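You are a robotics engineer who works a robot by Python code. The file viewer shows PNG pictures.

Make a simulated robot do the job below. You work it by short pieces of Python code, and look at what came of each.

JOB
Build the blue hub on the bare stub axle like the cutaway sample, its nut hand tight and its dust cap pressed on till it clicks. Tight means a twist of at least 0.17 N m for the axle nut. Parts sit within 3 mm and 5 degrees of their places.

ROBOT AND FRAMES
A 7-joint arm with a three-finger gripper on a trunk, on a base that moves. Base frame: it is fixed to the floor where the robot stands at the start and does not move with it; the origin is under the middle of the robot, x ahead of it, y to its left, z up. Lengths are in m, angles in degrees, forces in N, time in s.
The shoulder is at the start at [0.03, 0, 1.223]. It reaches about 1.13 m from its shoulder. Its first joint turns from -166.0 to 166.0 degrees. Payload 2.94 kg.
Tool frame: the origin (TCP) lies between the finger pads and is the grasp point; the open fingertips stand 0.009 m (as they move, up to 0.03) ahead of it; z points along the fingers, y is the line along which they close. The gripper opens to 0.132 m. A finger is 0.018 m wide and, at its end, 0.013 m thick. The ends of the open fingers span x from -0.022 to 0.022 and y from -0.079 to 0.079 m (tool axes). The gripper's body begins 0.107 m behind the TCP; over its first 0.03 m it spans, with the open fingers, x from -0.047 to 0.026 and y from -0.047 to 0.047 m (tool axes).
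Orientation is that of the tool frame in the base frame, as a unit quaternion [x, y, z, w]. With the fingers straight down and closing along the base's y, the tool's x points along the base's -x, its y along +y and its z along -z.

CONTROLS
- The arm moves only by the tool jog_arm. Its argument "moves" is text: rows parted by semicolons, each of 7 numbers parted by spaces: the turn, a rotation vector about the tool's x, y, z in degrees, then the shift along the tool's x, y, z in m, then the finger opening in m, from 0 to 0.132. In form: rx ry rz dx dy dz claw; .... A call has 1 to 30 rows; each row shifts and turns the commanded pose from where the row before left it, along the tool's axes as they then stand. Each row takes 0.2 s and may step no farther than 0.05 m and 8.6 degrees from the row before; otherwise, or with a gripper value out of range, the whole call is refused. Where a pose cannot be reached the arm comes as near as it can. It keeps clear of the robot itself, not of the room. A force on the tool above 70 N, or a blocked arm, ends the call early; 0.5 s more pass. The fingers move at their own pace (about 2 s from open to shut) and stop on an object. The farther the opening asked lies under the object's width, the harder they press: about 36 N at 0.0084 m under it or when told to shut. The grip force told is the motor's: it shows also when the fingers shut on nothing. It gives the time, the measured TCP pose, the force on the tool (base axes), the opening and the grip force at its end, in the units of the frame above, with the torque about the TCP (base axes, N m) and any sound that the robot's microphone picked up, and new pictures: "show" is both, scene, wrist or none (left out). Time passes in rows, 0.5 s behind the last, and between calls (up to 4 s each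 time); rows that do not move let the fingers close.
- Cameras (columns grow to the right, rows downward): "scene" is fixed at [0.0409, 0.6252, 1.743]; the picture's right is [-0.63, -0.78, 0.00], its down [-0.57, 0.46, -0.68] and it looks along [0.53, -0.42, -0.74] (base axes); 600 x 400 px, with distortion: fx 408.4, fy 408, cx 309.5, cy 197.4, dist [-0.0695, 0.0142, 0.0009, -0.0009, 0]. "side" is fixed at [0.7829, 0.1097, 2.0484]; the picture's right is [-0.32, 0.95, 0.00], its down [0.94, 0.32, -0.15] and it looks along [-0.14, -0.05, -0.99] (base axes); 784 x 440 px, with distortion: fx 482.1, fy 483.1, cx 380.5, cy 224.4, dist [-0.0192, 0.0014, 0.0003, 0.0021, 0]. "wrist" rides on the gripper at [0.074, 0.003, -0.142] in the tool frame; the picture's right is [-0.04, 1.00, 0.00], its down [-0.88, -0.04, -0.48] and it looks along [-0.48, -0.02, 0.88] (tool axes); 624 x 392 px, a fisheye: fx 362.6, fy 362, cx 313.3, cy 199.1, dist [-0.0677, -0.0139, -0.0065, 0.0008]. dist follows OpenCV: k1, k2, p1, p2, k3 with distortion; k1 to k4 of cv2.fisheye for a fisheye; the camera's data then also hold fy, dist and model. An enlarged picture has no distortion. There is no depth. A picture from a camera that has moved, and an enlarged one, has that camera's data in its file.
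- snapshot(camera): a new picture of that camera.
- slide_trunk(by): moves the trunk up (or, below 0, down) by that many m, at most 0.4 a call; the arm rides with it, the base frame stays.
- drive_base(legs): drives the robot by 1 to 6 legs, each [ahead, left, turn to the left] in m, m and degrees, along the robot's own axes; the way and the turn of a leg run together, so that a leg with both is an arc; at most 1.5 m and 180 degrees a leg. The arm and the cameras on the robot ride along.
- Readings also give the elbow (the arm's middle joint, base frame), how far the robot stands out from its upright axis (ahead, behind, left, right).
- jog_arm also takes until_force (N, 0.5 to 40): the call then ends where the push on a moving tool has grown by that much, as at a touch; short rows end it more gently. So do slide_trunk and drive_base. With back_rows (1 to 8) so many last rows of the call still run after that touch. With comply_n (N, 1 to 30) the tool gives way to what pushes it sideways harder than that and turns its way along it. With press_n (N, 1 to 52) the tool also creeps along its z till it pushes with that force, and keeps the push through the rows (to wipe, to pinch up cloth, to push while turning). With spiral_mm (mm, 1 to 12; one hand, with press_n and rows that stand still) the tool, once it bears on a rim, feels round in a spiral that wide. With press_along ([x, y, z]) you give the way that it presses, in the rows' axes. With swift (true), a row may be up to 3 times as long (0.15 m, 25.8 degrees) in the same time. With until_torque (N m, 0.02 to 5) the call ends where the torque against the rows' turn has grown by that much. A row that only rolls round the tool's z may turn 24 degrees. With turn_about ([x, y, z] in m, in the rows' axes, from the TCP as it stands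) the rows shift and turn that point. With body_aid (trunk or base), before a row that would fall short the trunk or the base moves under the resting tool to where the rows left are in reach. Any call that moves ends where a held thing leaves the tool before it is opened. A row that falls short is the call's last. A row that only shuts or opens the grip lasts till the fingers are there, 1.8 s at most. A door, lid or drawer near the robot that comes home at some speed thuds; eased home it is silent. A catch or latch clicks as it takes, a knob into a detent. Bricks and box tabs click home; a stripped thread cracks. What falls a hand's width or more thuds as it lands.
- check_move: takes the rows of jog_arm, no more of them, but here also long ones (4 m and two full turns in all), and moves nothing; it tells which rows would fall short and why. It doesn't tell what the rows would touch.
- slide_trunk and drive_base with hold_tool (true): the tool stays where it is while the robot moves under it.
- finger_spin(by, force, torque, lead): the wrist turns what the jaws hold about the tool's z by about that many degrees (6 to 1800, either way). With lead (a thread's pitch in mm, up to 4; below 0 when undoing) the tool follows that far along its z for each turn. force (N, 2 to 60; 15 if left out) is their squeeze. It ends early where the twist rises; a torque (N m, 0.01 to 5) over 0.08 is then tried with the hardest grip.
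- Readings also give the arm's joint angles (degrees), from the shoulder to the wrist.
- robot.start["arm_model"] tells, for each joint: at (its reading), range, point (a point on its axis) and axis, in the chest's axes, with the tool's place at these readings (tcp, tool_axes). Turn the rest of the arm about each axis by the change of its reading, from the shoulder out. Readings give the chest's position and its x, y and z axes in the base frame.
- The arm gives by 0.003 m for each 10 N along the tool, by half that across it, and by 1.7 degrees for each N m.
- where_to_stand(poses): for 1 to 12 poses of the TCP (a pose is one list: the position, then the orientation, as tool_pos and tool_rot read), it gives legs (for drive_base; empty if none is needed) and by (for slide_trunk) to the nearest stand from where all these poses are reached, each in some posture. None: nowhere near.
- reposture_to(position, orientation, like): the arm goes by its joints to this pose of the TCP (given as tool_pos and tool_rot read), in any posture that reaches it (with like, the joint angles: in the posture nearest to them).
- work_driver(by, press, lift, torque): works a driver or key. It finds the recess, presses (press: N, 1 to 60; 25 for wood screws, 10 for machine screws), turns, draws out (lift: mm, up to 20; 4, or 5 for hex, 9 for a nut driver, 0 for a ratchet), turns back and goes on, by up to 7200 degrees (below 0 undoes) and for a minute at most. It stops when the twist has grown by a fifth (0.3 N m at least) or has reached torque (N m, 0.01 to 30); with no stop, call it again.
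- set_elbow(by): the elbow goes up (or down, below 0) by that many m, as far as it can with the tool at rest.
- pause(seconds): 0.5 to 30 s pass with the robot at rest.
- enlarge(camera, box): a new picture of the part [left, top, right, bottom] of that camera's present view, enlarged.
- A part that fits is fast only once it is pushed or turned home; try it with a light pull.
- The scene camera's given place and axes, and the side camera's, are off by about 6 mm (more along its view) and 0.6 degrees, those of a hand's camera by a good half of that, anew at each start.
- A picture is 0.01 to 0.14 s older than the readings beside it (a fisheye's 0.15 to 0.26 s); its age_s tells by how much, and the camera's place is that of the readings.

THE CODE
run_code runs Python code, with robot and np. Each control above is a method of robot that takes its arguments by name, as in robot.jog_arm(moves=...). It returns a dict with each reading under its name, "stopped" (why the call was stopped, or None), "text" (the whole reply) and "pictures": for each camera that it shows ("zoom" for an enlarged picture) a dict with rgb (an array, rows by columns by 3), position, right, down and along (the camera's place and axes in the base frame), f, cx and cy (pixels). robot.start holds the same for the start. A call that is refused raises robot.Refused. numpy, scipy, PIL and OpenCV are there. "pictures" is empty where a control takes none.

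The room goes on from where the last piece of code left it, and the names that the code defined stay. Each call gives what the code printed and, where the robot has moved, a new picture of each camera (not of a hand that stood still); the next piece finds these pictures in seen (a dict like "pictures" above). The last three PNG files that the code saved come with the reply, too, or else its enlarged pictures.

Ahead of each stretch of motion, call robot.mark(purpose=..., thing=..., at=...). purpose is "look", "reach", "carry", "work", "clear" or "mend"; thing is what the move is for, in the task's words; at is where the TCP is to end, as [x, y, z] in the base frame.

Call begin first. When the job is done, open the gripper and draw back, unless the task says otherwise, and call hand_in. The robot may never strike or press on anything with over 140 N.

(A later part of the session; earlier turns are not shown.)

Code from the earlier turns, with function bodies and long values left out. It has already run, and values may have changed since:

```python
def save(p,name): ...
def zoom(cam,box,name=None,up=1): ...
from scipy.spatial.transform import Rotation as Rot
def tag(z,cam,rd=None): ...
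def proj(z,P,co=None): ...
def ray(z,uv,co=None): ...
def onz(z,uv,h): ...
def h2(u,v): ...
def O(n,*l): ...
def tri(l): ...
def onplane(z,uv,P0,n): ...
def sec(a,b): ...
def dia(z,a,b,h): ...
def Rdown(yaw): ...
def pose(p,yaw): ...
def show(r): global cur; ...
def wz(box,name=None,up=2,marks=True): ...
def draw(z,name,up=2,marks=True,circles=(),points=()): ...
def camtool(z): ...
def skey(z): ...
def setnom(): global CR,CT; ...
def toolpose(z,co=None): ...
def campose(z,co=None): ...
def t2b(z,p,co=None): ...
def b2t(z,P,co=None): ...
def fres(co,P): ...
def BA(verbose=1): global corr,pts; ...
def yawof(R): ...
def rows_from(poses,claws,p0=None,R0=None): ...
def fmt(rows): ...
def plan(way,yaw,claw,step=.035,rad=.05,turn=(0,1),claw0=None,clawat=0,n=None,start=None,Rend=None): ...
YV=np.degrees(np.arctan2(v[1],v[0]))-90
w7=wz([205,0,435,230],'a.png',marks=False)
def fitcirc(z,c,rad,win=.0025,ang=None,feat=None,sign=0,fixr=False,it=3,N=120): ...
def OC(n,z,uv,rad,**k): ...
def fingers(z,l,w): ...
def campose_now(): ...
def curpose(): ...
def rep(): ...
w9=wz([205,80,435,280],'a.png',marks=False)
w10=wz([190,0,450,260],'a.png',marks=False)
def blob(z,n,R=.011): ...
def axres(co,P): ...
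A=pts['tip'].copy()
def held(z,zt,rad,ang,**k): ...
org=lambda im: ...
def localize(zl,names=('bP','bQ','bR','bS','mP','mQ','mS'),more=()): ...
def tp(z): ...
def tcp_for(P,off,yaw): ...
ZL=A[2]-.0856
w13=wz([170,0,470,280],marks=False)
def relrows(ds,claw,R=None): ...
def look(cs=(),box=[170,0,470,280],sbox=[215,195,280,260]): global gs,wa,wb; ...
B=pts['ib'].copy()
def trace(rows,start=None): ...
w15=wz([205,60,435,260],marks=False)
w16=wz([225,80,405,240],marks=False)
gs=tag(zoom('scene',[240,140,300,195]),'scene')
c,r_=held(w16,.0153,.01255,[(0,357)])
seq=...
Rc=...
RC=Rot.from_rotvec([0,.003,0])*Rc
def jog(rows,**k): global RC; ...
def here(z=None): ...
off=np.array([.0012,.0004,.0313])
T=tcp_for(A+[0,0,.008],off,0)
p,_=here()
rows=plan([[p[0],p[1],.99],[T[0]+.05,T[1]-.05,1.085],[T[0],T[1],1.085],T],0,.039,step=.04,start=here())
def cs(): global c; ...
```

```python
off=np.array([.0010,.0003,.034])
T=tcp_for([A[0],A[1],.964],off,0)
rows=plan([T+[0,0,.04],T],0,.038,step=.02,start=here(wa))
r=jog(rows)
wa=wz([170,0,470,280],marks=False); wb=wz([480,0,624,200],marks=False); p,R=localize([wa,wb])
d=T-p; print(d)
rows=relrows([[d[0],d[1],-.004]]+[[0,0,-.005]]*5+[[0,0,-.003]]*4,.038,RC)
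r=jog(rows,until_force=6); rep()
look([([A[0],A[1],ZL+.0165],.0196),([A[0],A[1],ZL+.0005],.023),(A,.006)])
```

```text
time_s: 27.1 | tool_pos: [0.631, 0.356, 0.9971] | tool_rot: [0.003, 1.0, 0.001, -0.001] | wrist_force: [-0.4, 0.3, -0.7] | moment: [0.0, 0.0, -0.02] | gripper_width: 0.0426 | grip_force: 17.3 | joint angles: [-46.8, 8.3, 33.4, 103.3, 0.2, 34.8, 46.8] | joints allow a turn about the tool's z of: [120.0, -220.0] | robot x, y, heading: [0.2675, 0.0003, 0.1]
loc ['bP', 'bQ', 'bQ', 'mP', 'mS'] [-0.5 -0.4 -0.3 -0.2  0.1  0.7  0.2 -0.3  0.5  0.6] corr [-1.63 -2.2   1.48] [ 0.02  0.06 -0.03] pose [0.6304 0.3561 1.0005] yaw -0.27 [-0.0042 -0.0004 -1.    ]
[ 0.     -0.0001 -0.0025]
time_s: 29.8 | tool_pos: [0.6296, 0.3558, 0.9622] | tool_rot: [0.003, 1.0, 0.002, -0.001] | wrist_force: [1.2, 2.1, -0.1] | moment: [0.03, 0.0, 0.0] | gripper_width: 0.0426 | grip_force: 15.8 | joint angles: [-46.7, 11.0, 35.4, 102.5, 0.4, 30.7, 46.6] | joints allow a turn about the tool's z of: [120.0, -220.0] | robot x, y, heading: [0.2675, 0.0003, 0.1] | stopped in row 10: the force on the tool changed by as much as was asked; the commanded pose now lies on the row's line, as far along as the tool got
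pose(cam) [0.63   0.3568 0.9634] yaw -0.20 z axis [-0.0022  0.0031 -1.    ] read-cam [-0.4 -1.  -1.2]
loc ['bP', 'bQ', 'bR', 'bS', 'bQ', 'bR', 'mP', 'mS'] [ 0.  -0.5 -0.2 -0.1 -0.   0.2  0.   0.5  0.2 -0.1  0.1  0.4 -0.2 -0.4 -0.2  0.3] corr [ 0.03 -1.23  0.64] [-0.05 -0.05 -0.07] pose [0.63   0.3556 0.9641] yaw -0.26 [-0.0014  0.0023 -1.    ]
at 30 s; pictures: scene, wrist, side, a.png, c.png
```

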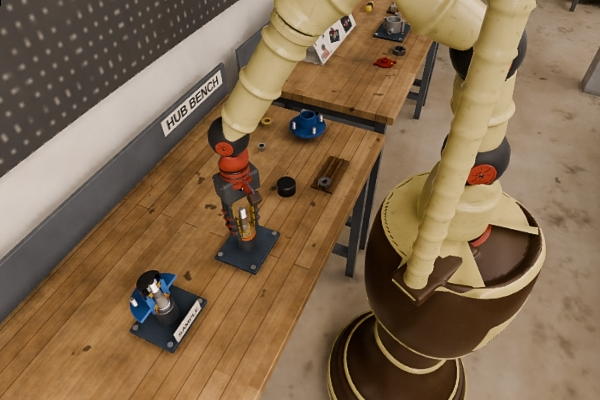

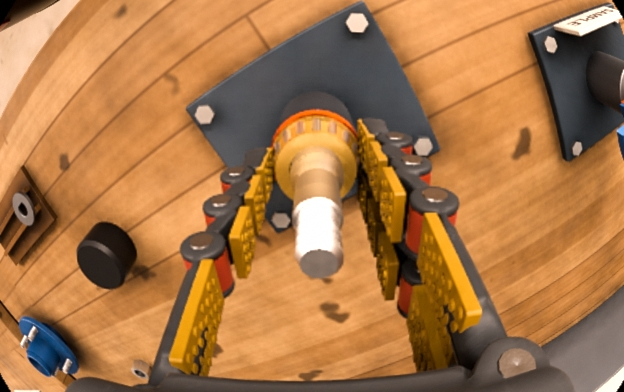

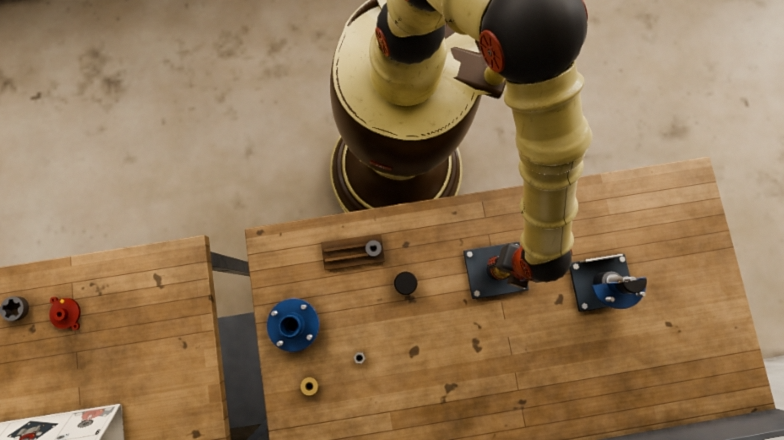

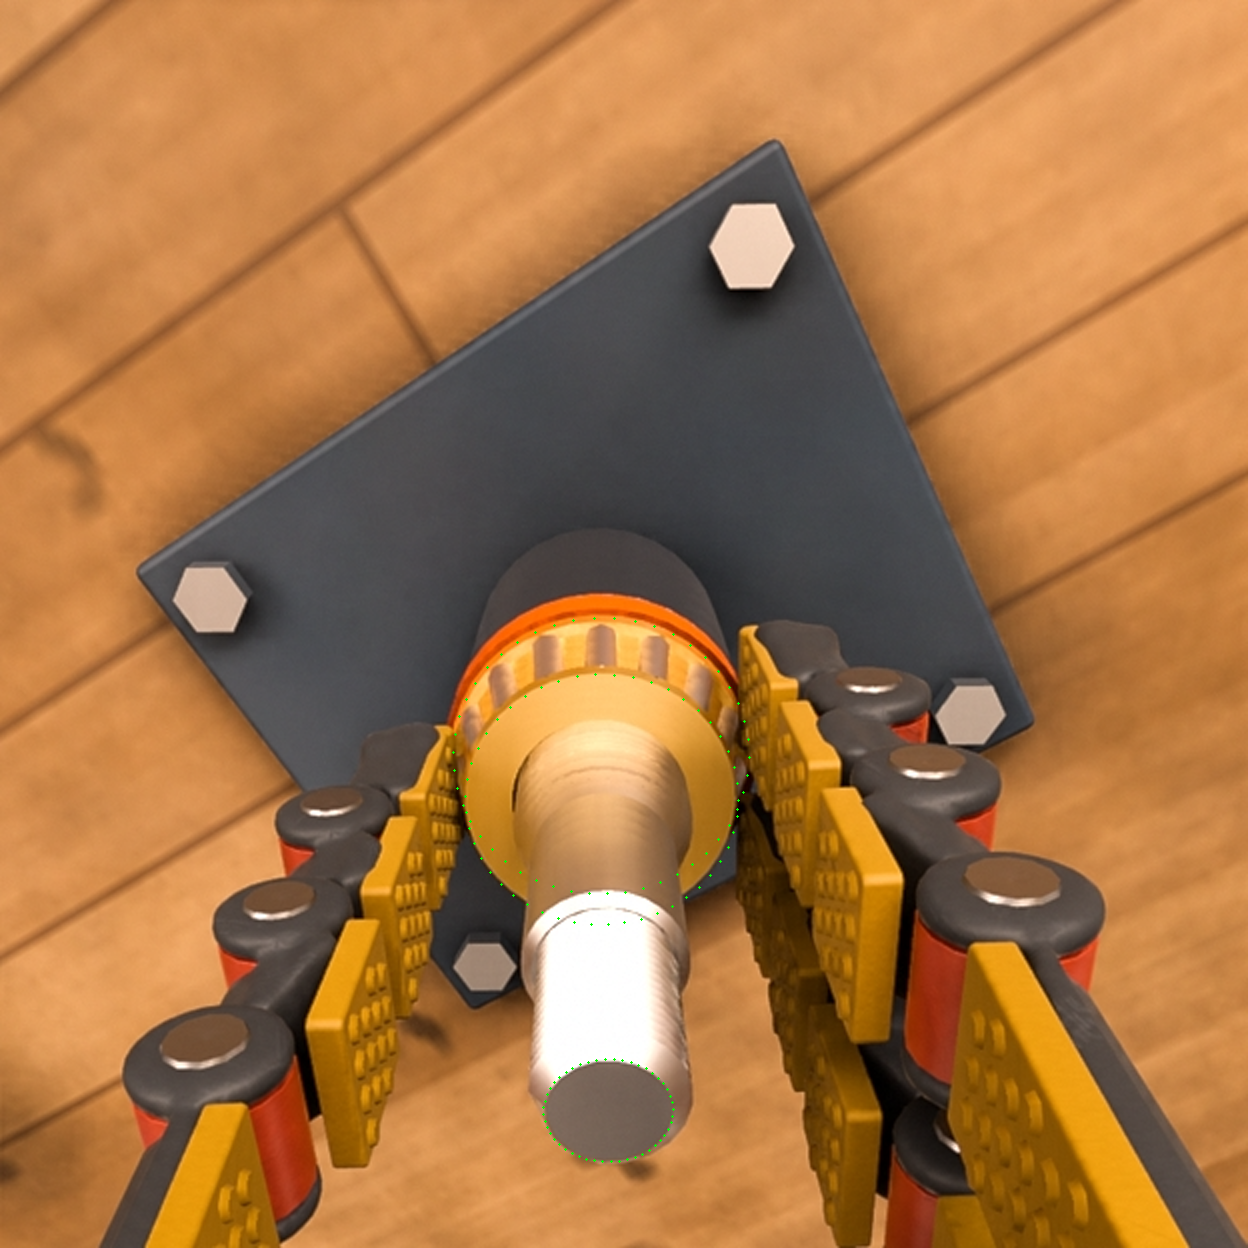

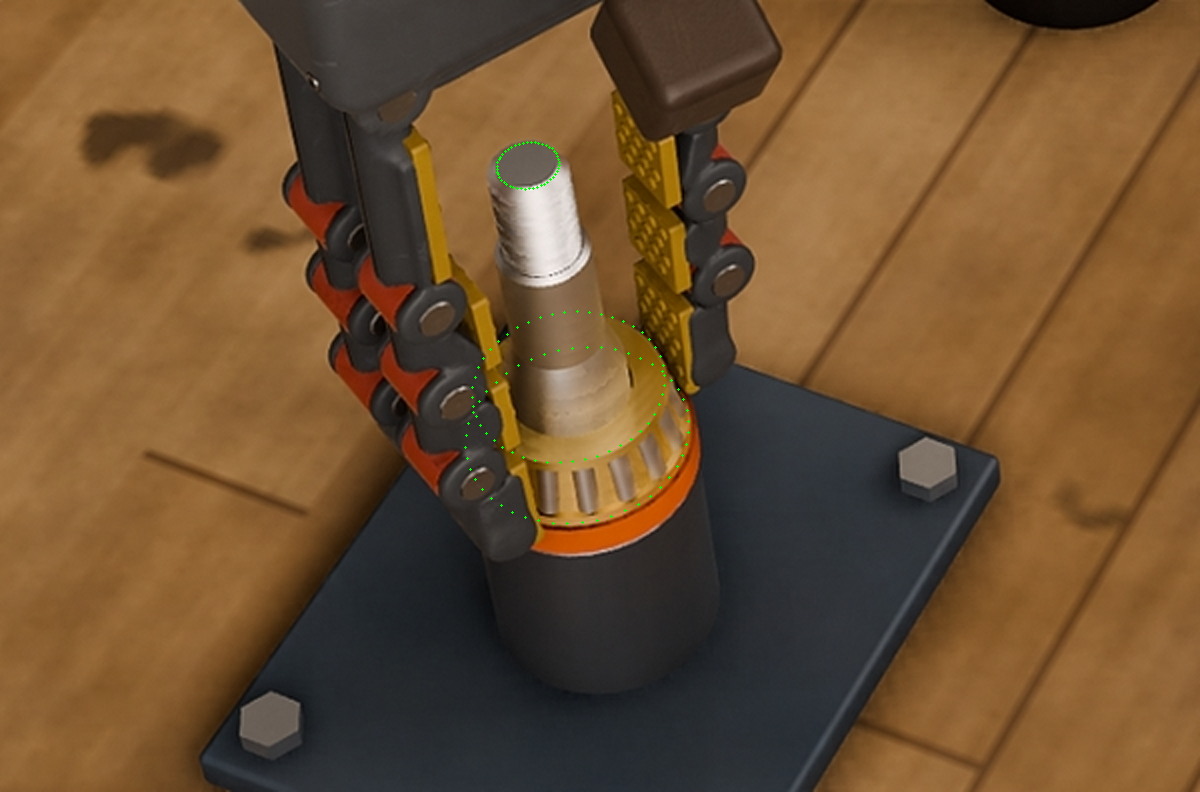

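```python
H=pts['hub'].copy()
ang=[np.degrees(np.arctan2(*(pts[n]-H)[[1,0]]))%90 for n in ('sA','sB','sC','sD')]; YH=np.mean(ang)-45; print(ang,YH)
p,_=here(wa)
robot.mark(purpose='clear',thing='inner bearing',at=[float(a) for a in p])
r=jog([[0,0,0,0,0,0,.060]])
robot.mark(purpose='reach',thing='blue hub',at=[float(H[0]),float(H[1]),0.928])
rows=plan([[p[0],p[1],1.10],[H[0]-.03,H[1]+.045,1.06],H+[0,0,.085],H+[0,0,.042]],YH,.076,step=.047,rad=.045,start=(p,RC),turn=(.15,.9)); print(len(rows))
def safe(rows,p,zmin=1.055):
    tr=trace(rows,(p,RC))
    assert all(np.linalg.norm(t[:2]-A[:2])<.005 or t[2]>zmin or np.linalg.norm(t[:2]-A[:2])>.09 for t in tr),tr
safe(rows,p)
r=jog(rows); rep()
w17=wz([170,20,470,280],marks=False); gs=tag(zoom('scene',[270,85,345,150]),'scene')
c,r_,e=fitcirc(w17,H,.021,win=.0025,sign=1); print(c,r_,e,b2t(w17,c),H)
draw(w17,'a.png',marks=True,circles=[(c,r_),(c-[0,0,.0075],.0287)]);draw(gs,'c.png',marks=False)
```

```text
[np.float64(76.00896717721002), np.float64(75.89291160833389), np.float64(75.95594692039487), np.float64(75.9558905810481)] 30.95342907174671
time_s: 30.8 | tool_pos: [0.6295, 0.3556, 0.9613] | tool_rot: [0.003, 1.0, 0.001, -0.001] | wrist_force: [0.7, 0.2, -0.1] | mean force: [0.31, 1.31, 0.75] | moment: [-0.02, 0.03, 0.01] | gripper_width: 0.0601 | grip_force: 0.1 | joint angles: [-46.7, 11.1, 35.5, 102.5, 0.3, 30.7, 46.6] | joints allow a turn about the tool's z of: [120.0, -220.0] | robot x, y, heading: [0.2675, 0.0003, 0.1]
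19
time_s: 35.3 | tool_pos: [0.9112, -0.0658, 0.9727] | tool_rot: [-0.264, 0.965, 0.001, 0.001] | wrist_force: [-0.3, -0.2, 0.6] | moment: [0.0, -0.03, -0.02] | gripper_width: 0.076 | grip_force: 0.1 | joint angles: [6.1, 25.8, 28.5, 83.1, 0.2, 42.4, -37.0] | joints allow a turn about the tool's z of: [210.0, -130.0] | robot x, y, heading: [0.2675, 0.0003, 0.1]
pose(cam) [ 0.911  -0.0654  0.9733] yaw 30.63 z axis [-0.0028  0.0019 -1.    ] read-cam [ 0.2 -0.4 -0.6]
[ 0.9102 -0.0652  0.9319] 0.020994360465386042 2.208117886540184e-05 [0.0005 0.0004 0.0414] [ 0.9116 -0.0648  0.9319]
at 35 s; pictures: scene, wrist, side, a.png, c.png
```

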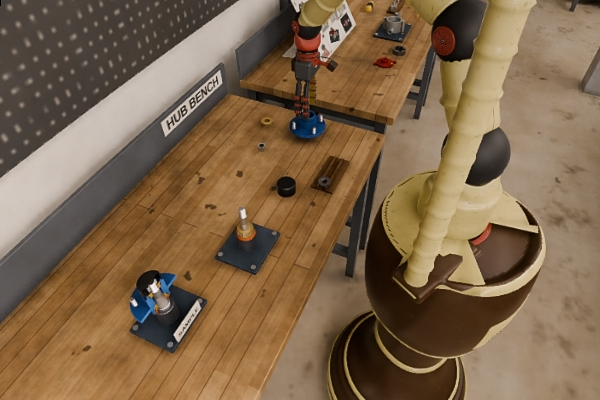

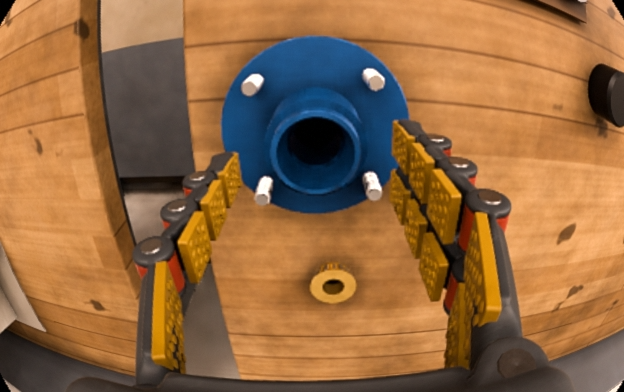

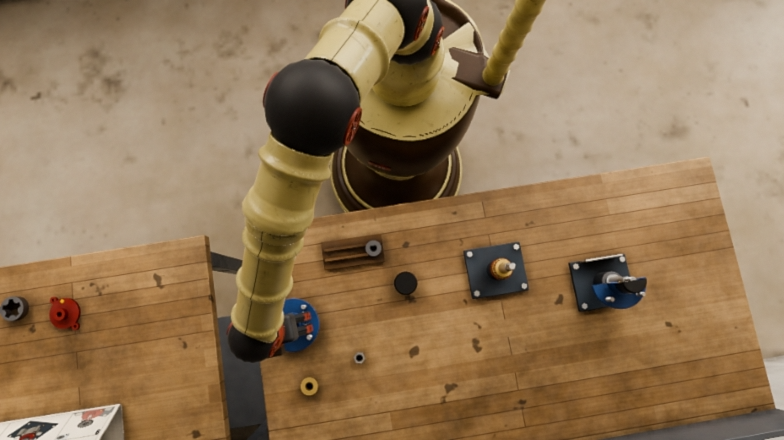

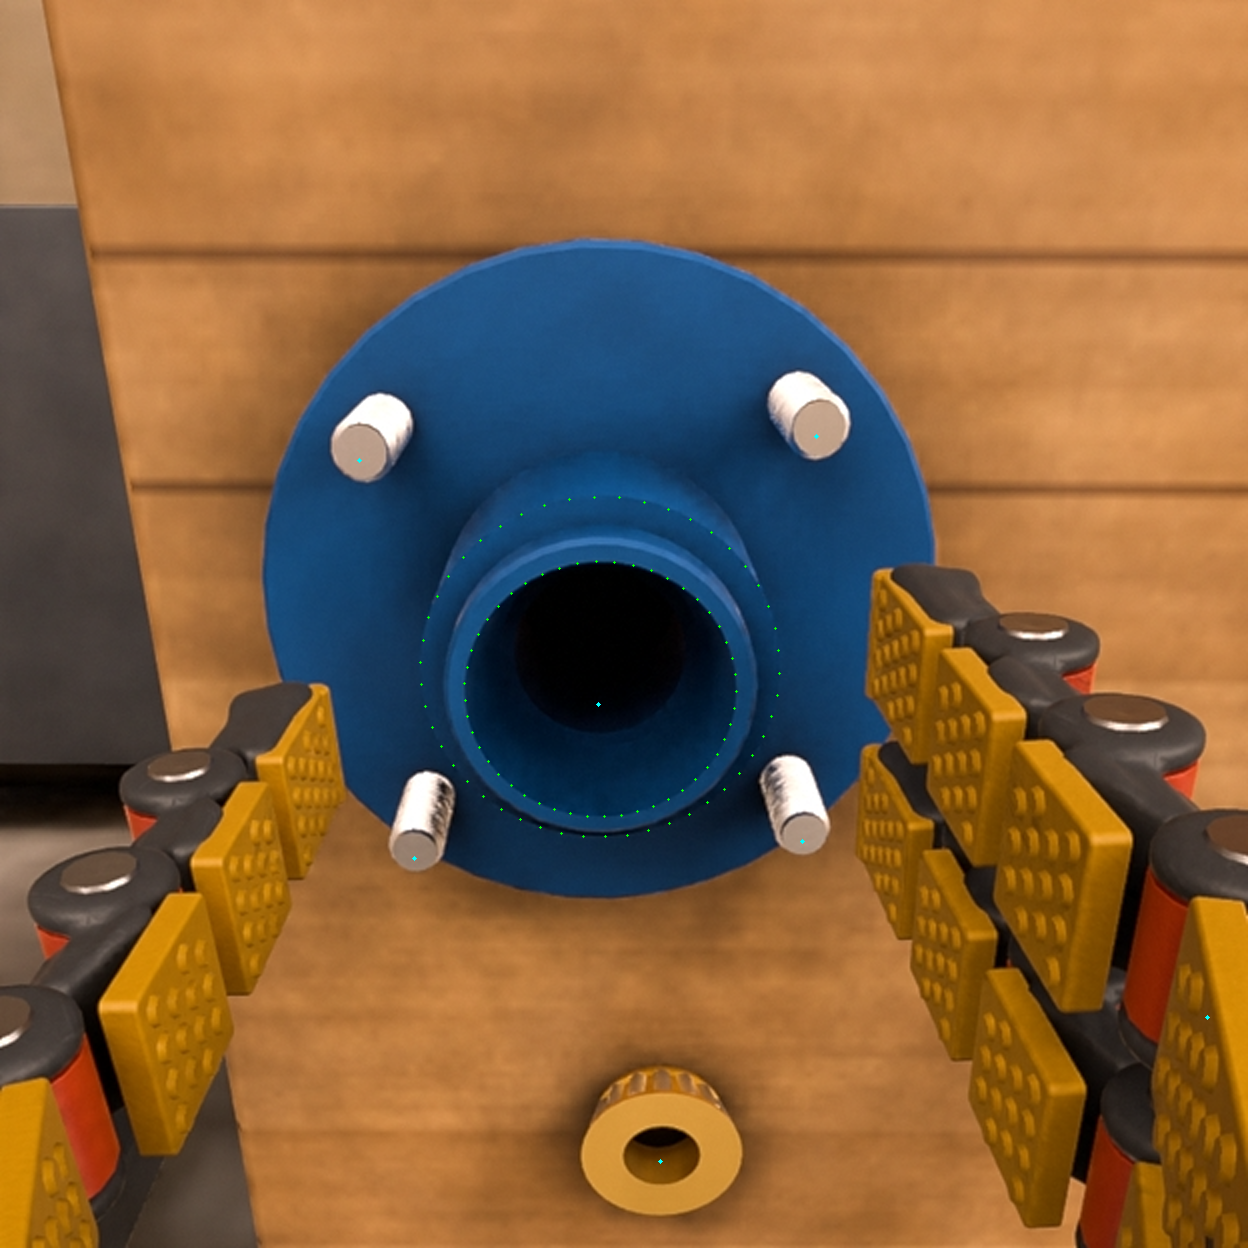

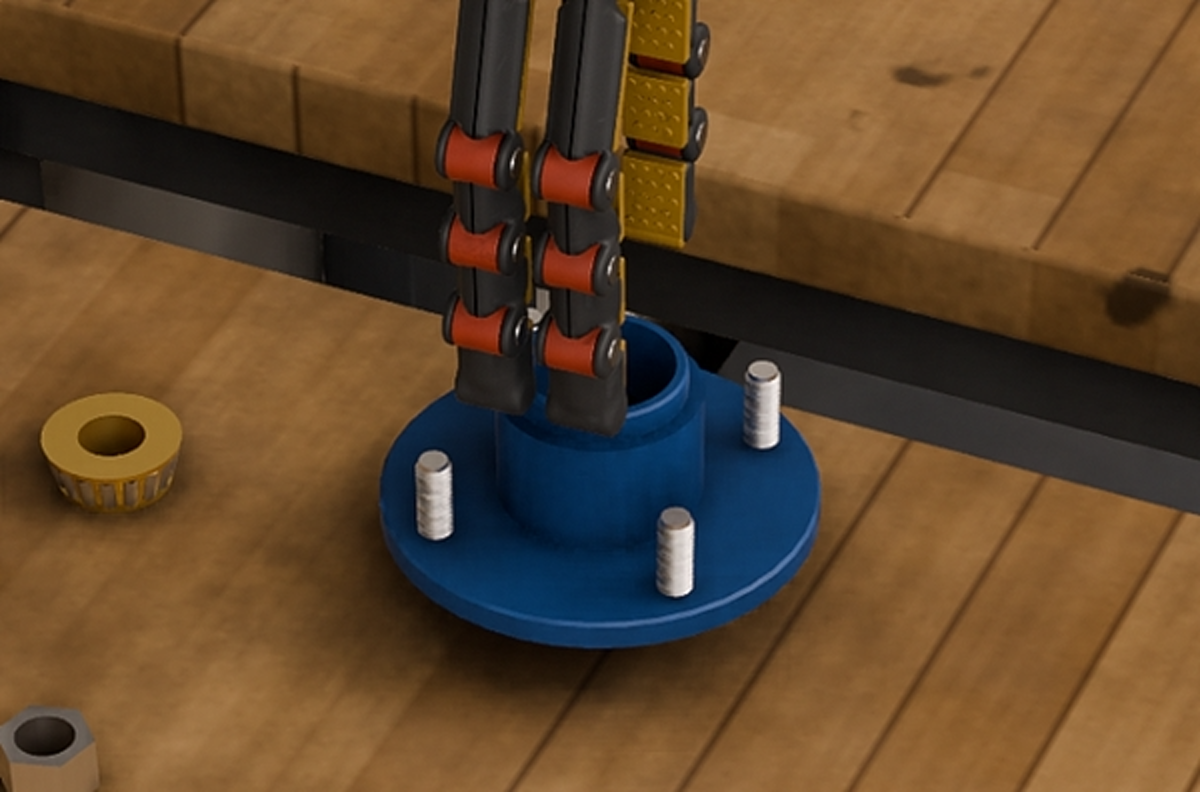

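```python
rows=relrows([[0,0,-.008],[0,0,-.015],[0,0,-.015],[0,0,-.008]],.076,RC)+[[0,0,0,0,0,0,.046]]*2
r=jog(rows); rep()
w18=wz([160,20,480,300],marks=False)
c,r_=held(w18,-.0046,.021,[(0,357)],sign=1)
draw(w18,'a.png',marks=False,circles=[(c,r_),(c-[0,0,.0075],.0287)])
```

```text
time_s: 37.5 | tool_pos: [0.9116, -0.0645, 0.9264] | tool_rot: [-0.264, 0.965, -0.003, 0.0] | wrist_force: [0.6, -0.2, 0.4] | mean force: [0.82, -0.29, 0.24] | moment: [0.0, -0.08, 0.04] | gripper_width: 0.0574 | grip_force: 35.8 | joint angles: [5.9, 29.1, 30.3, 82.1, -0.3, 38.0, -36.4] | joints allow a turn about the tool's z of: [210.0, -130.0] | robot x, y, heading: [0.2675, 0.0003, 0.1]
pose(cam) [ 0.9106 -0.0652  0.9262] yaw 30.61 z axis [ 0.0027 -0.0054 -1.    ] read-cam [1.  0.7 0.2]
held [ 0.91   -0.0653  0.9308] dia 42.10 err 0.02 tool [ 0.59  0.16 -4.6 ]
at 38 s; pictures: scene, wrist, side, a.png
```

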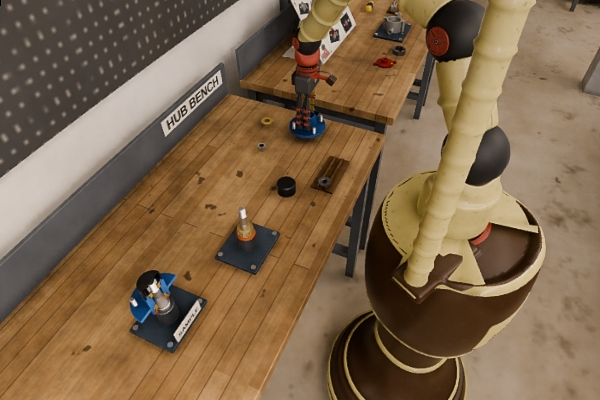

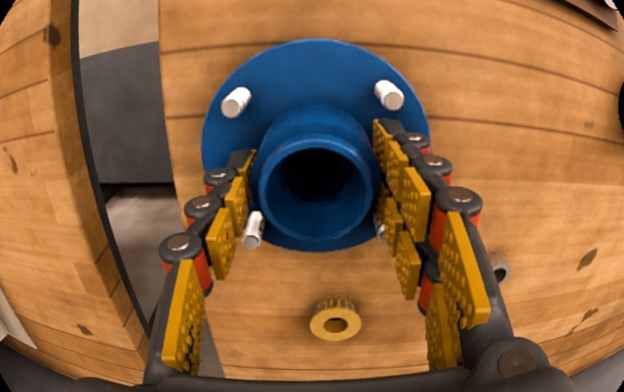

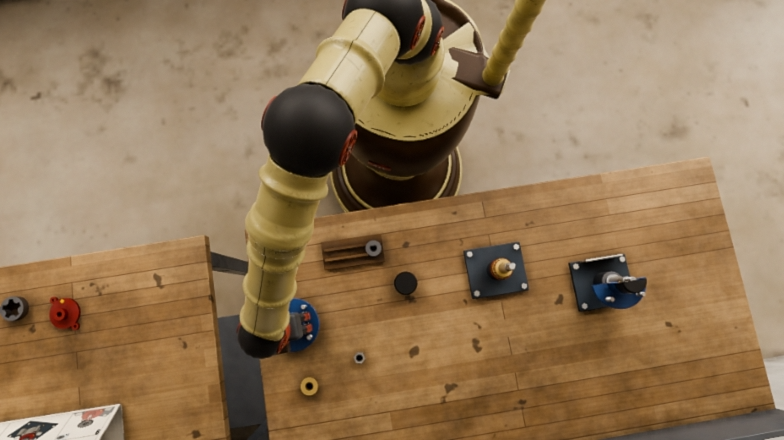

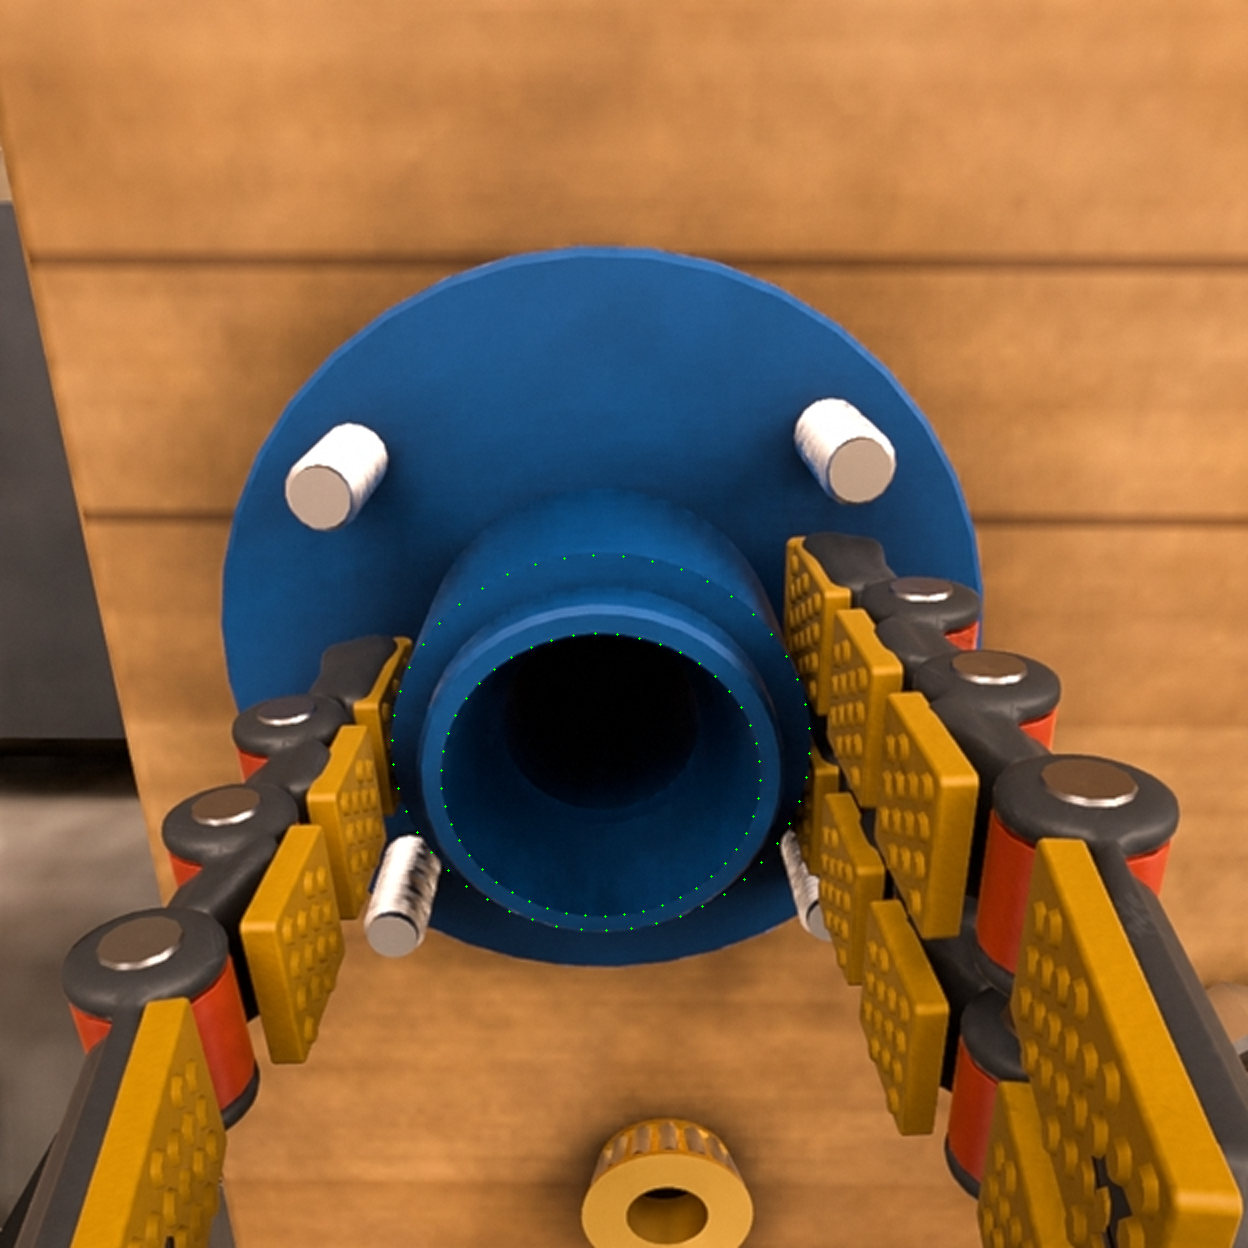

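```python
off=np.array([.0007,.0002,.067])
T=tcp_for(A+[0,0,.012],off,YH)
robot.mark(purpose='carry',thing='blue hub',at=[float(T[0]),float(T[1]),0.990])
p,_=here()
rows=plan([[p[0],p[1],1.03],[T[0]+.05,T[1]-.075,1.13],[T[0],T[1],1.13],T],YH,.046,step=.04,start=(p,RC)); print(len(rows))
r=jog(rows); rep()
def cs():
    global c
    c,r_=held(wa,-.0049,.021,[(0,357)],sign=1); return [(c,r_),(c-[0,0,.0075],.0287),(c-[0,0,.041],.0615),(c-[0,0,.049],.0615),(A,.006)]
look(cs,box=[160,0,480,280],sbox=[200,160,290,260]); print(A)
```

```text
21
time_s: 42.7 | tool_pos: [0.6321, 0.3557, 1.0927] | tool_rot: [-0.264, 0.965, -0.003, 0.0] | wrist_force: [-0.1, 0.1, -11.7] | moment: [0.03, -0.02, 0.0] | gripper_width: 0.0574 | grip_force: 35.5 | joint angles: [-46.9, 1.4, 29.1, 103.0, -0.4, 46.3, 16.4] | joints allow a turn about the tool's z of: [150.0, -180.0] | robot x, y, heading: [0.2675, 0.0003, 0.1]
pose(cam) [0.6307 0.3563 1.0936] yaw 30.64 z axis [-0.001  -0.0037 -1.    ] read-cam [ 1.4 -0.6 -0.9]
loc ['bP', 'bQ', 'mP', 'bQ', 'mP'] [ 0.1  0.2 -0.   0.2 -0.3 -0.5  0.3  0.6  0.1  0. ] corr [ 1.1   0.58 -0.47] [ 0.01 -0.1   0.03] pose [0.6318 0.3569 1.0931] yaw 30.67 [ 0.0008 -0.0035 -1.    ]
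held [0.631  0.3567 1.098 ] dia 42.00 err 0.04 tool [ 0.79  0.21 -4.9 ]
[0.6294 0.3563 1.0143]
at 43 s; pictures: scene, wrist, side, a.png, c.png
```

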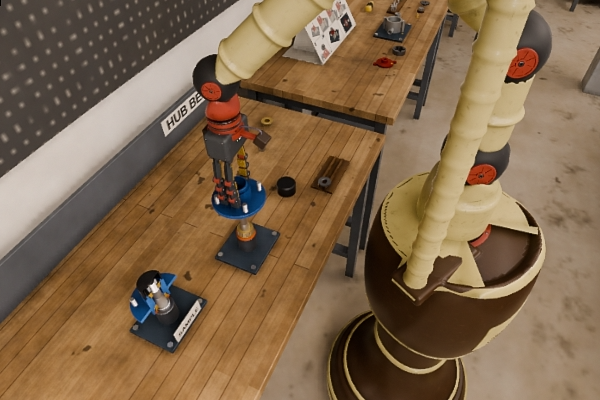

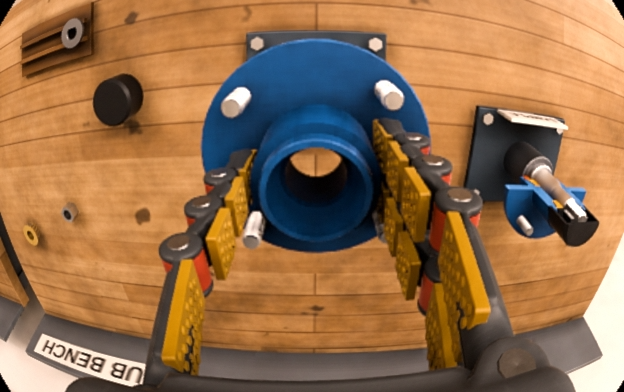

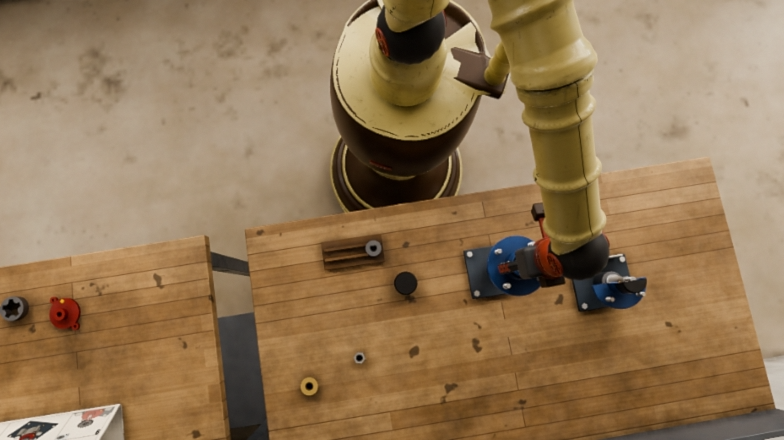

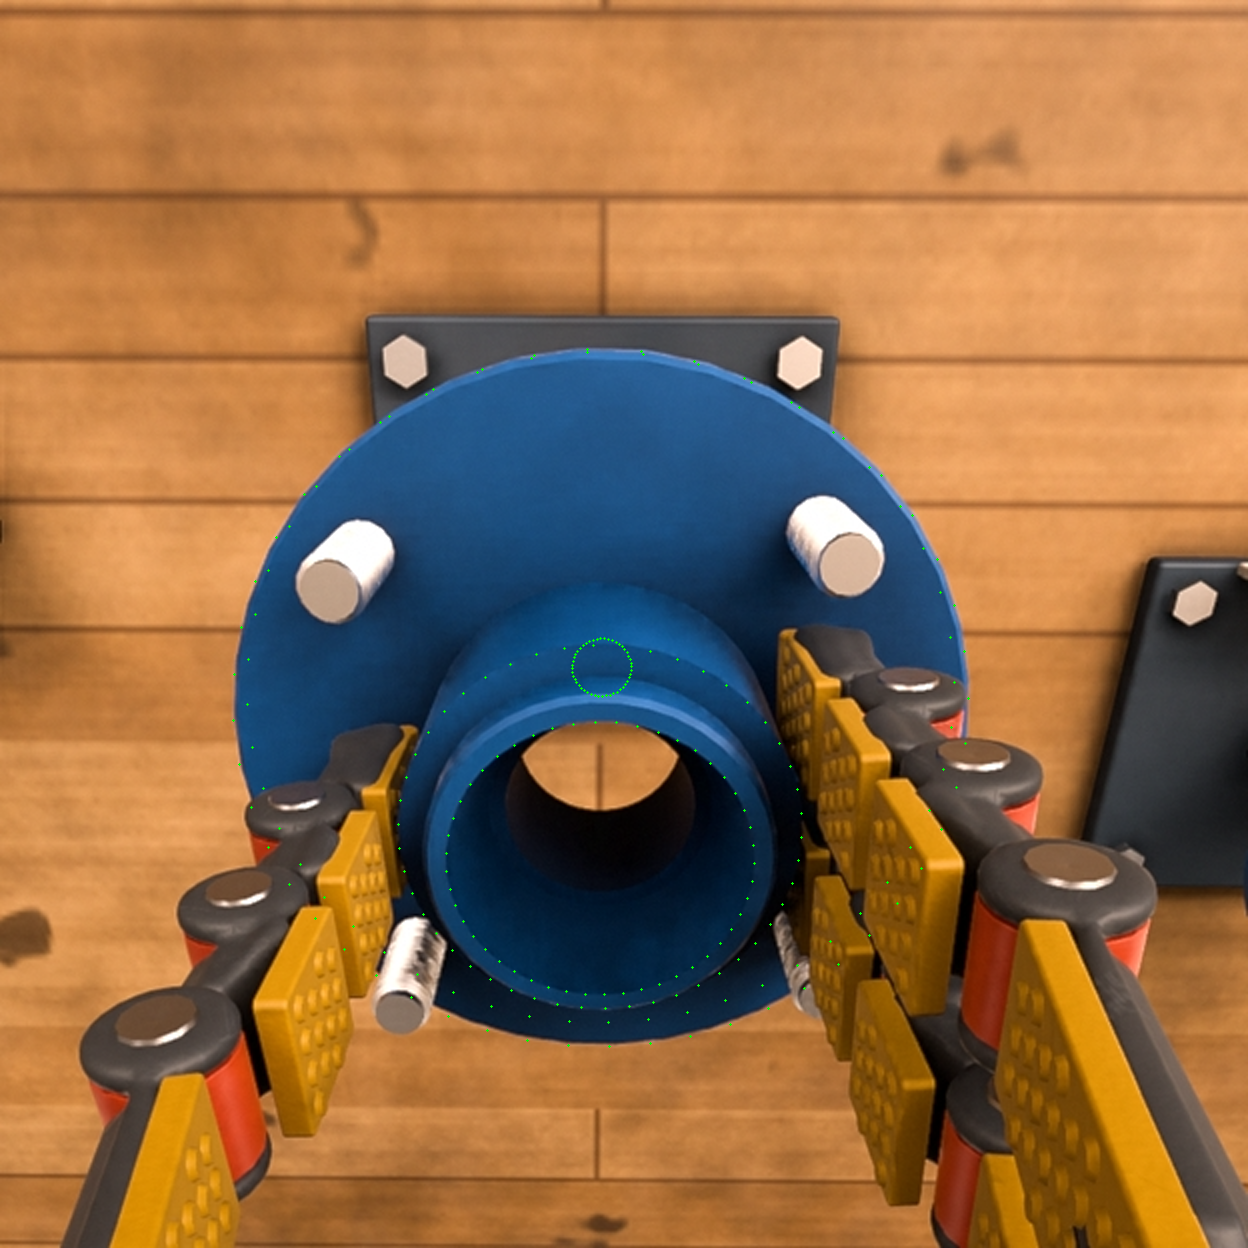

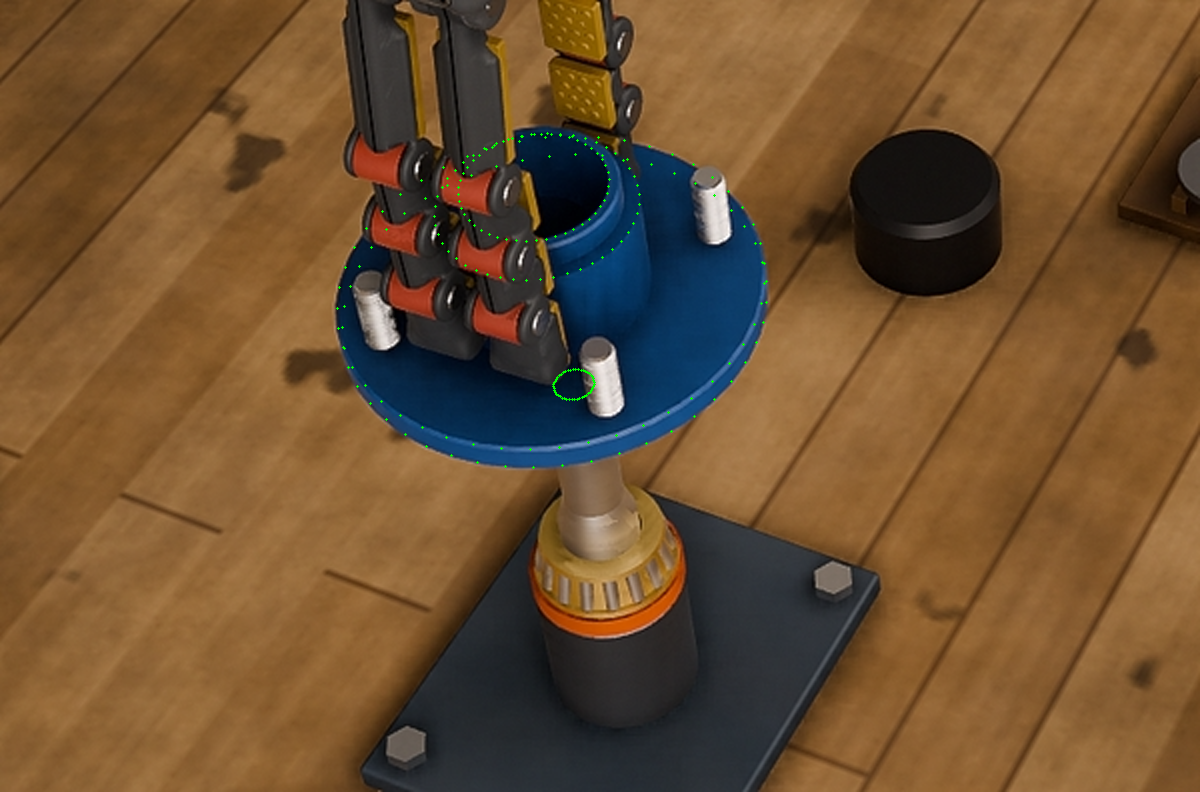

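```python
p,_=here(wa); T=p+(A-c); T[2]=1.008
rows=plan([T+[0,0,.07],T],YH,.046,step=.018,start=(p,RC))
r=jog(rows); rep()
look(cs,box=[160,0,480,280],sbox=[200,180,290,270]); print(A)
print(fitcirc(wa,A,.006,win=.001))
```

```text
time_s: 44.5 | tool_pos: [0.6305, 0.3555, 1.007] | tool_rot: [-0.264, 0.965, -0.003, 0.0] | wrist_force: [0.2, 0.3, -13.0] | moment: [-0.04, -0.02, 0.01] | gripper_width: 0.0574 | grip_force: 35.3 | joint angles: [-47.0, 6.4, 34.2, 103.1, -0.4, 36.1, 16.6] | joints allow a turn about the tool's z of: [150.0, -180.0] | robot x, y, heading: [0.2675, 0.0003, 0.1]
pose(cam) [0.6284 0.3546 1.009 ] yaw 30.63 z axis [ 0.0007 -0.0058 -1.    ] read-cam [ 2.1  0.9 -2. ]
loc ['bP', 'bQ', 'bQ', 'bR', 'mP'] [ 0.1 -0.2 -0.  -0.4  0.4  0.3 -1.5  5.8  0.6 -0.5] corr [0.16 0.07 1.2 ] [ 0.05 -0.01 -0.03] pose [0.6286 0.3547 1.0102] yaw 30.60 [ 0.0009 -0.0048 -1.    ]
held [0.6278 0.3545 1.0151] dia 41.99 err 0.02 tool [ 0.79  0.2  -4.9 ]
[0.6294 0.3563 1.0143]
(array([0.6297, 0.3564, 1.0143]), np.float64(0.005954927229262139), np.float64(4.496650409024309e-05))
at 45 s; pictures: scene, wrist, side, a.png, c.png
```

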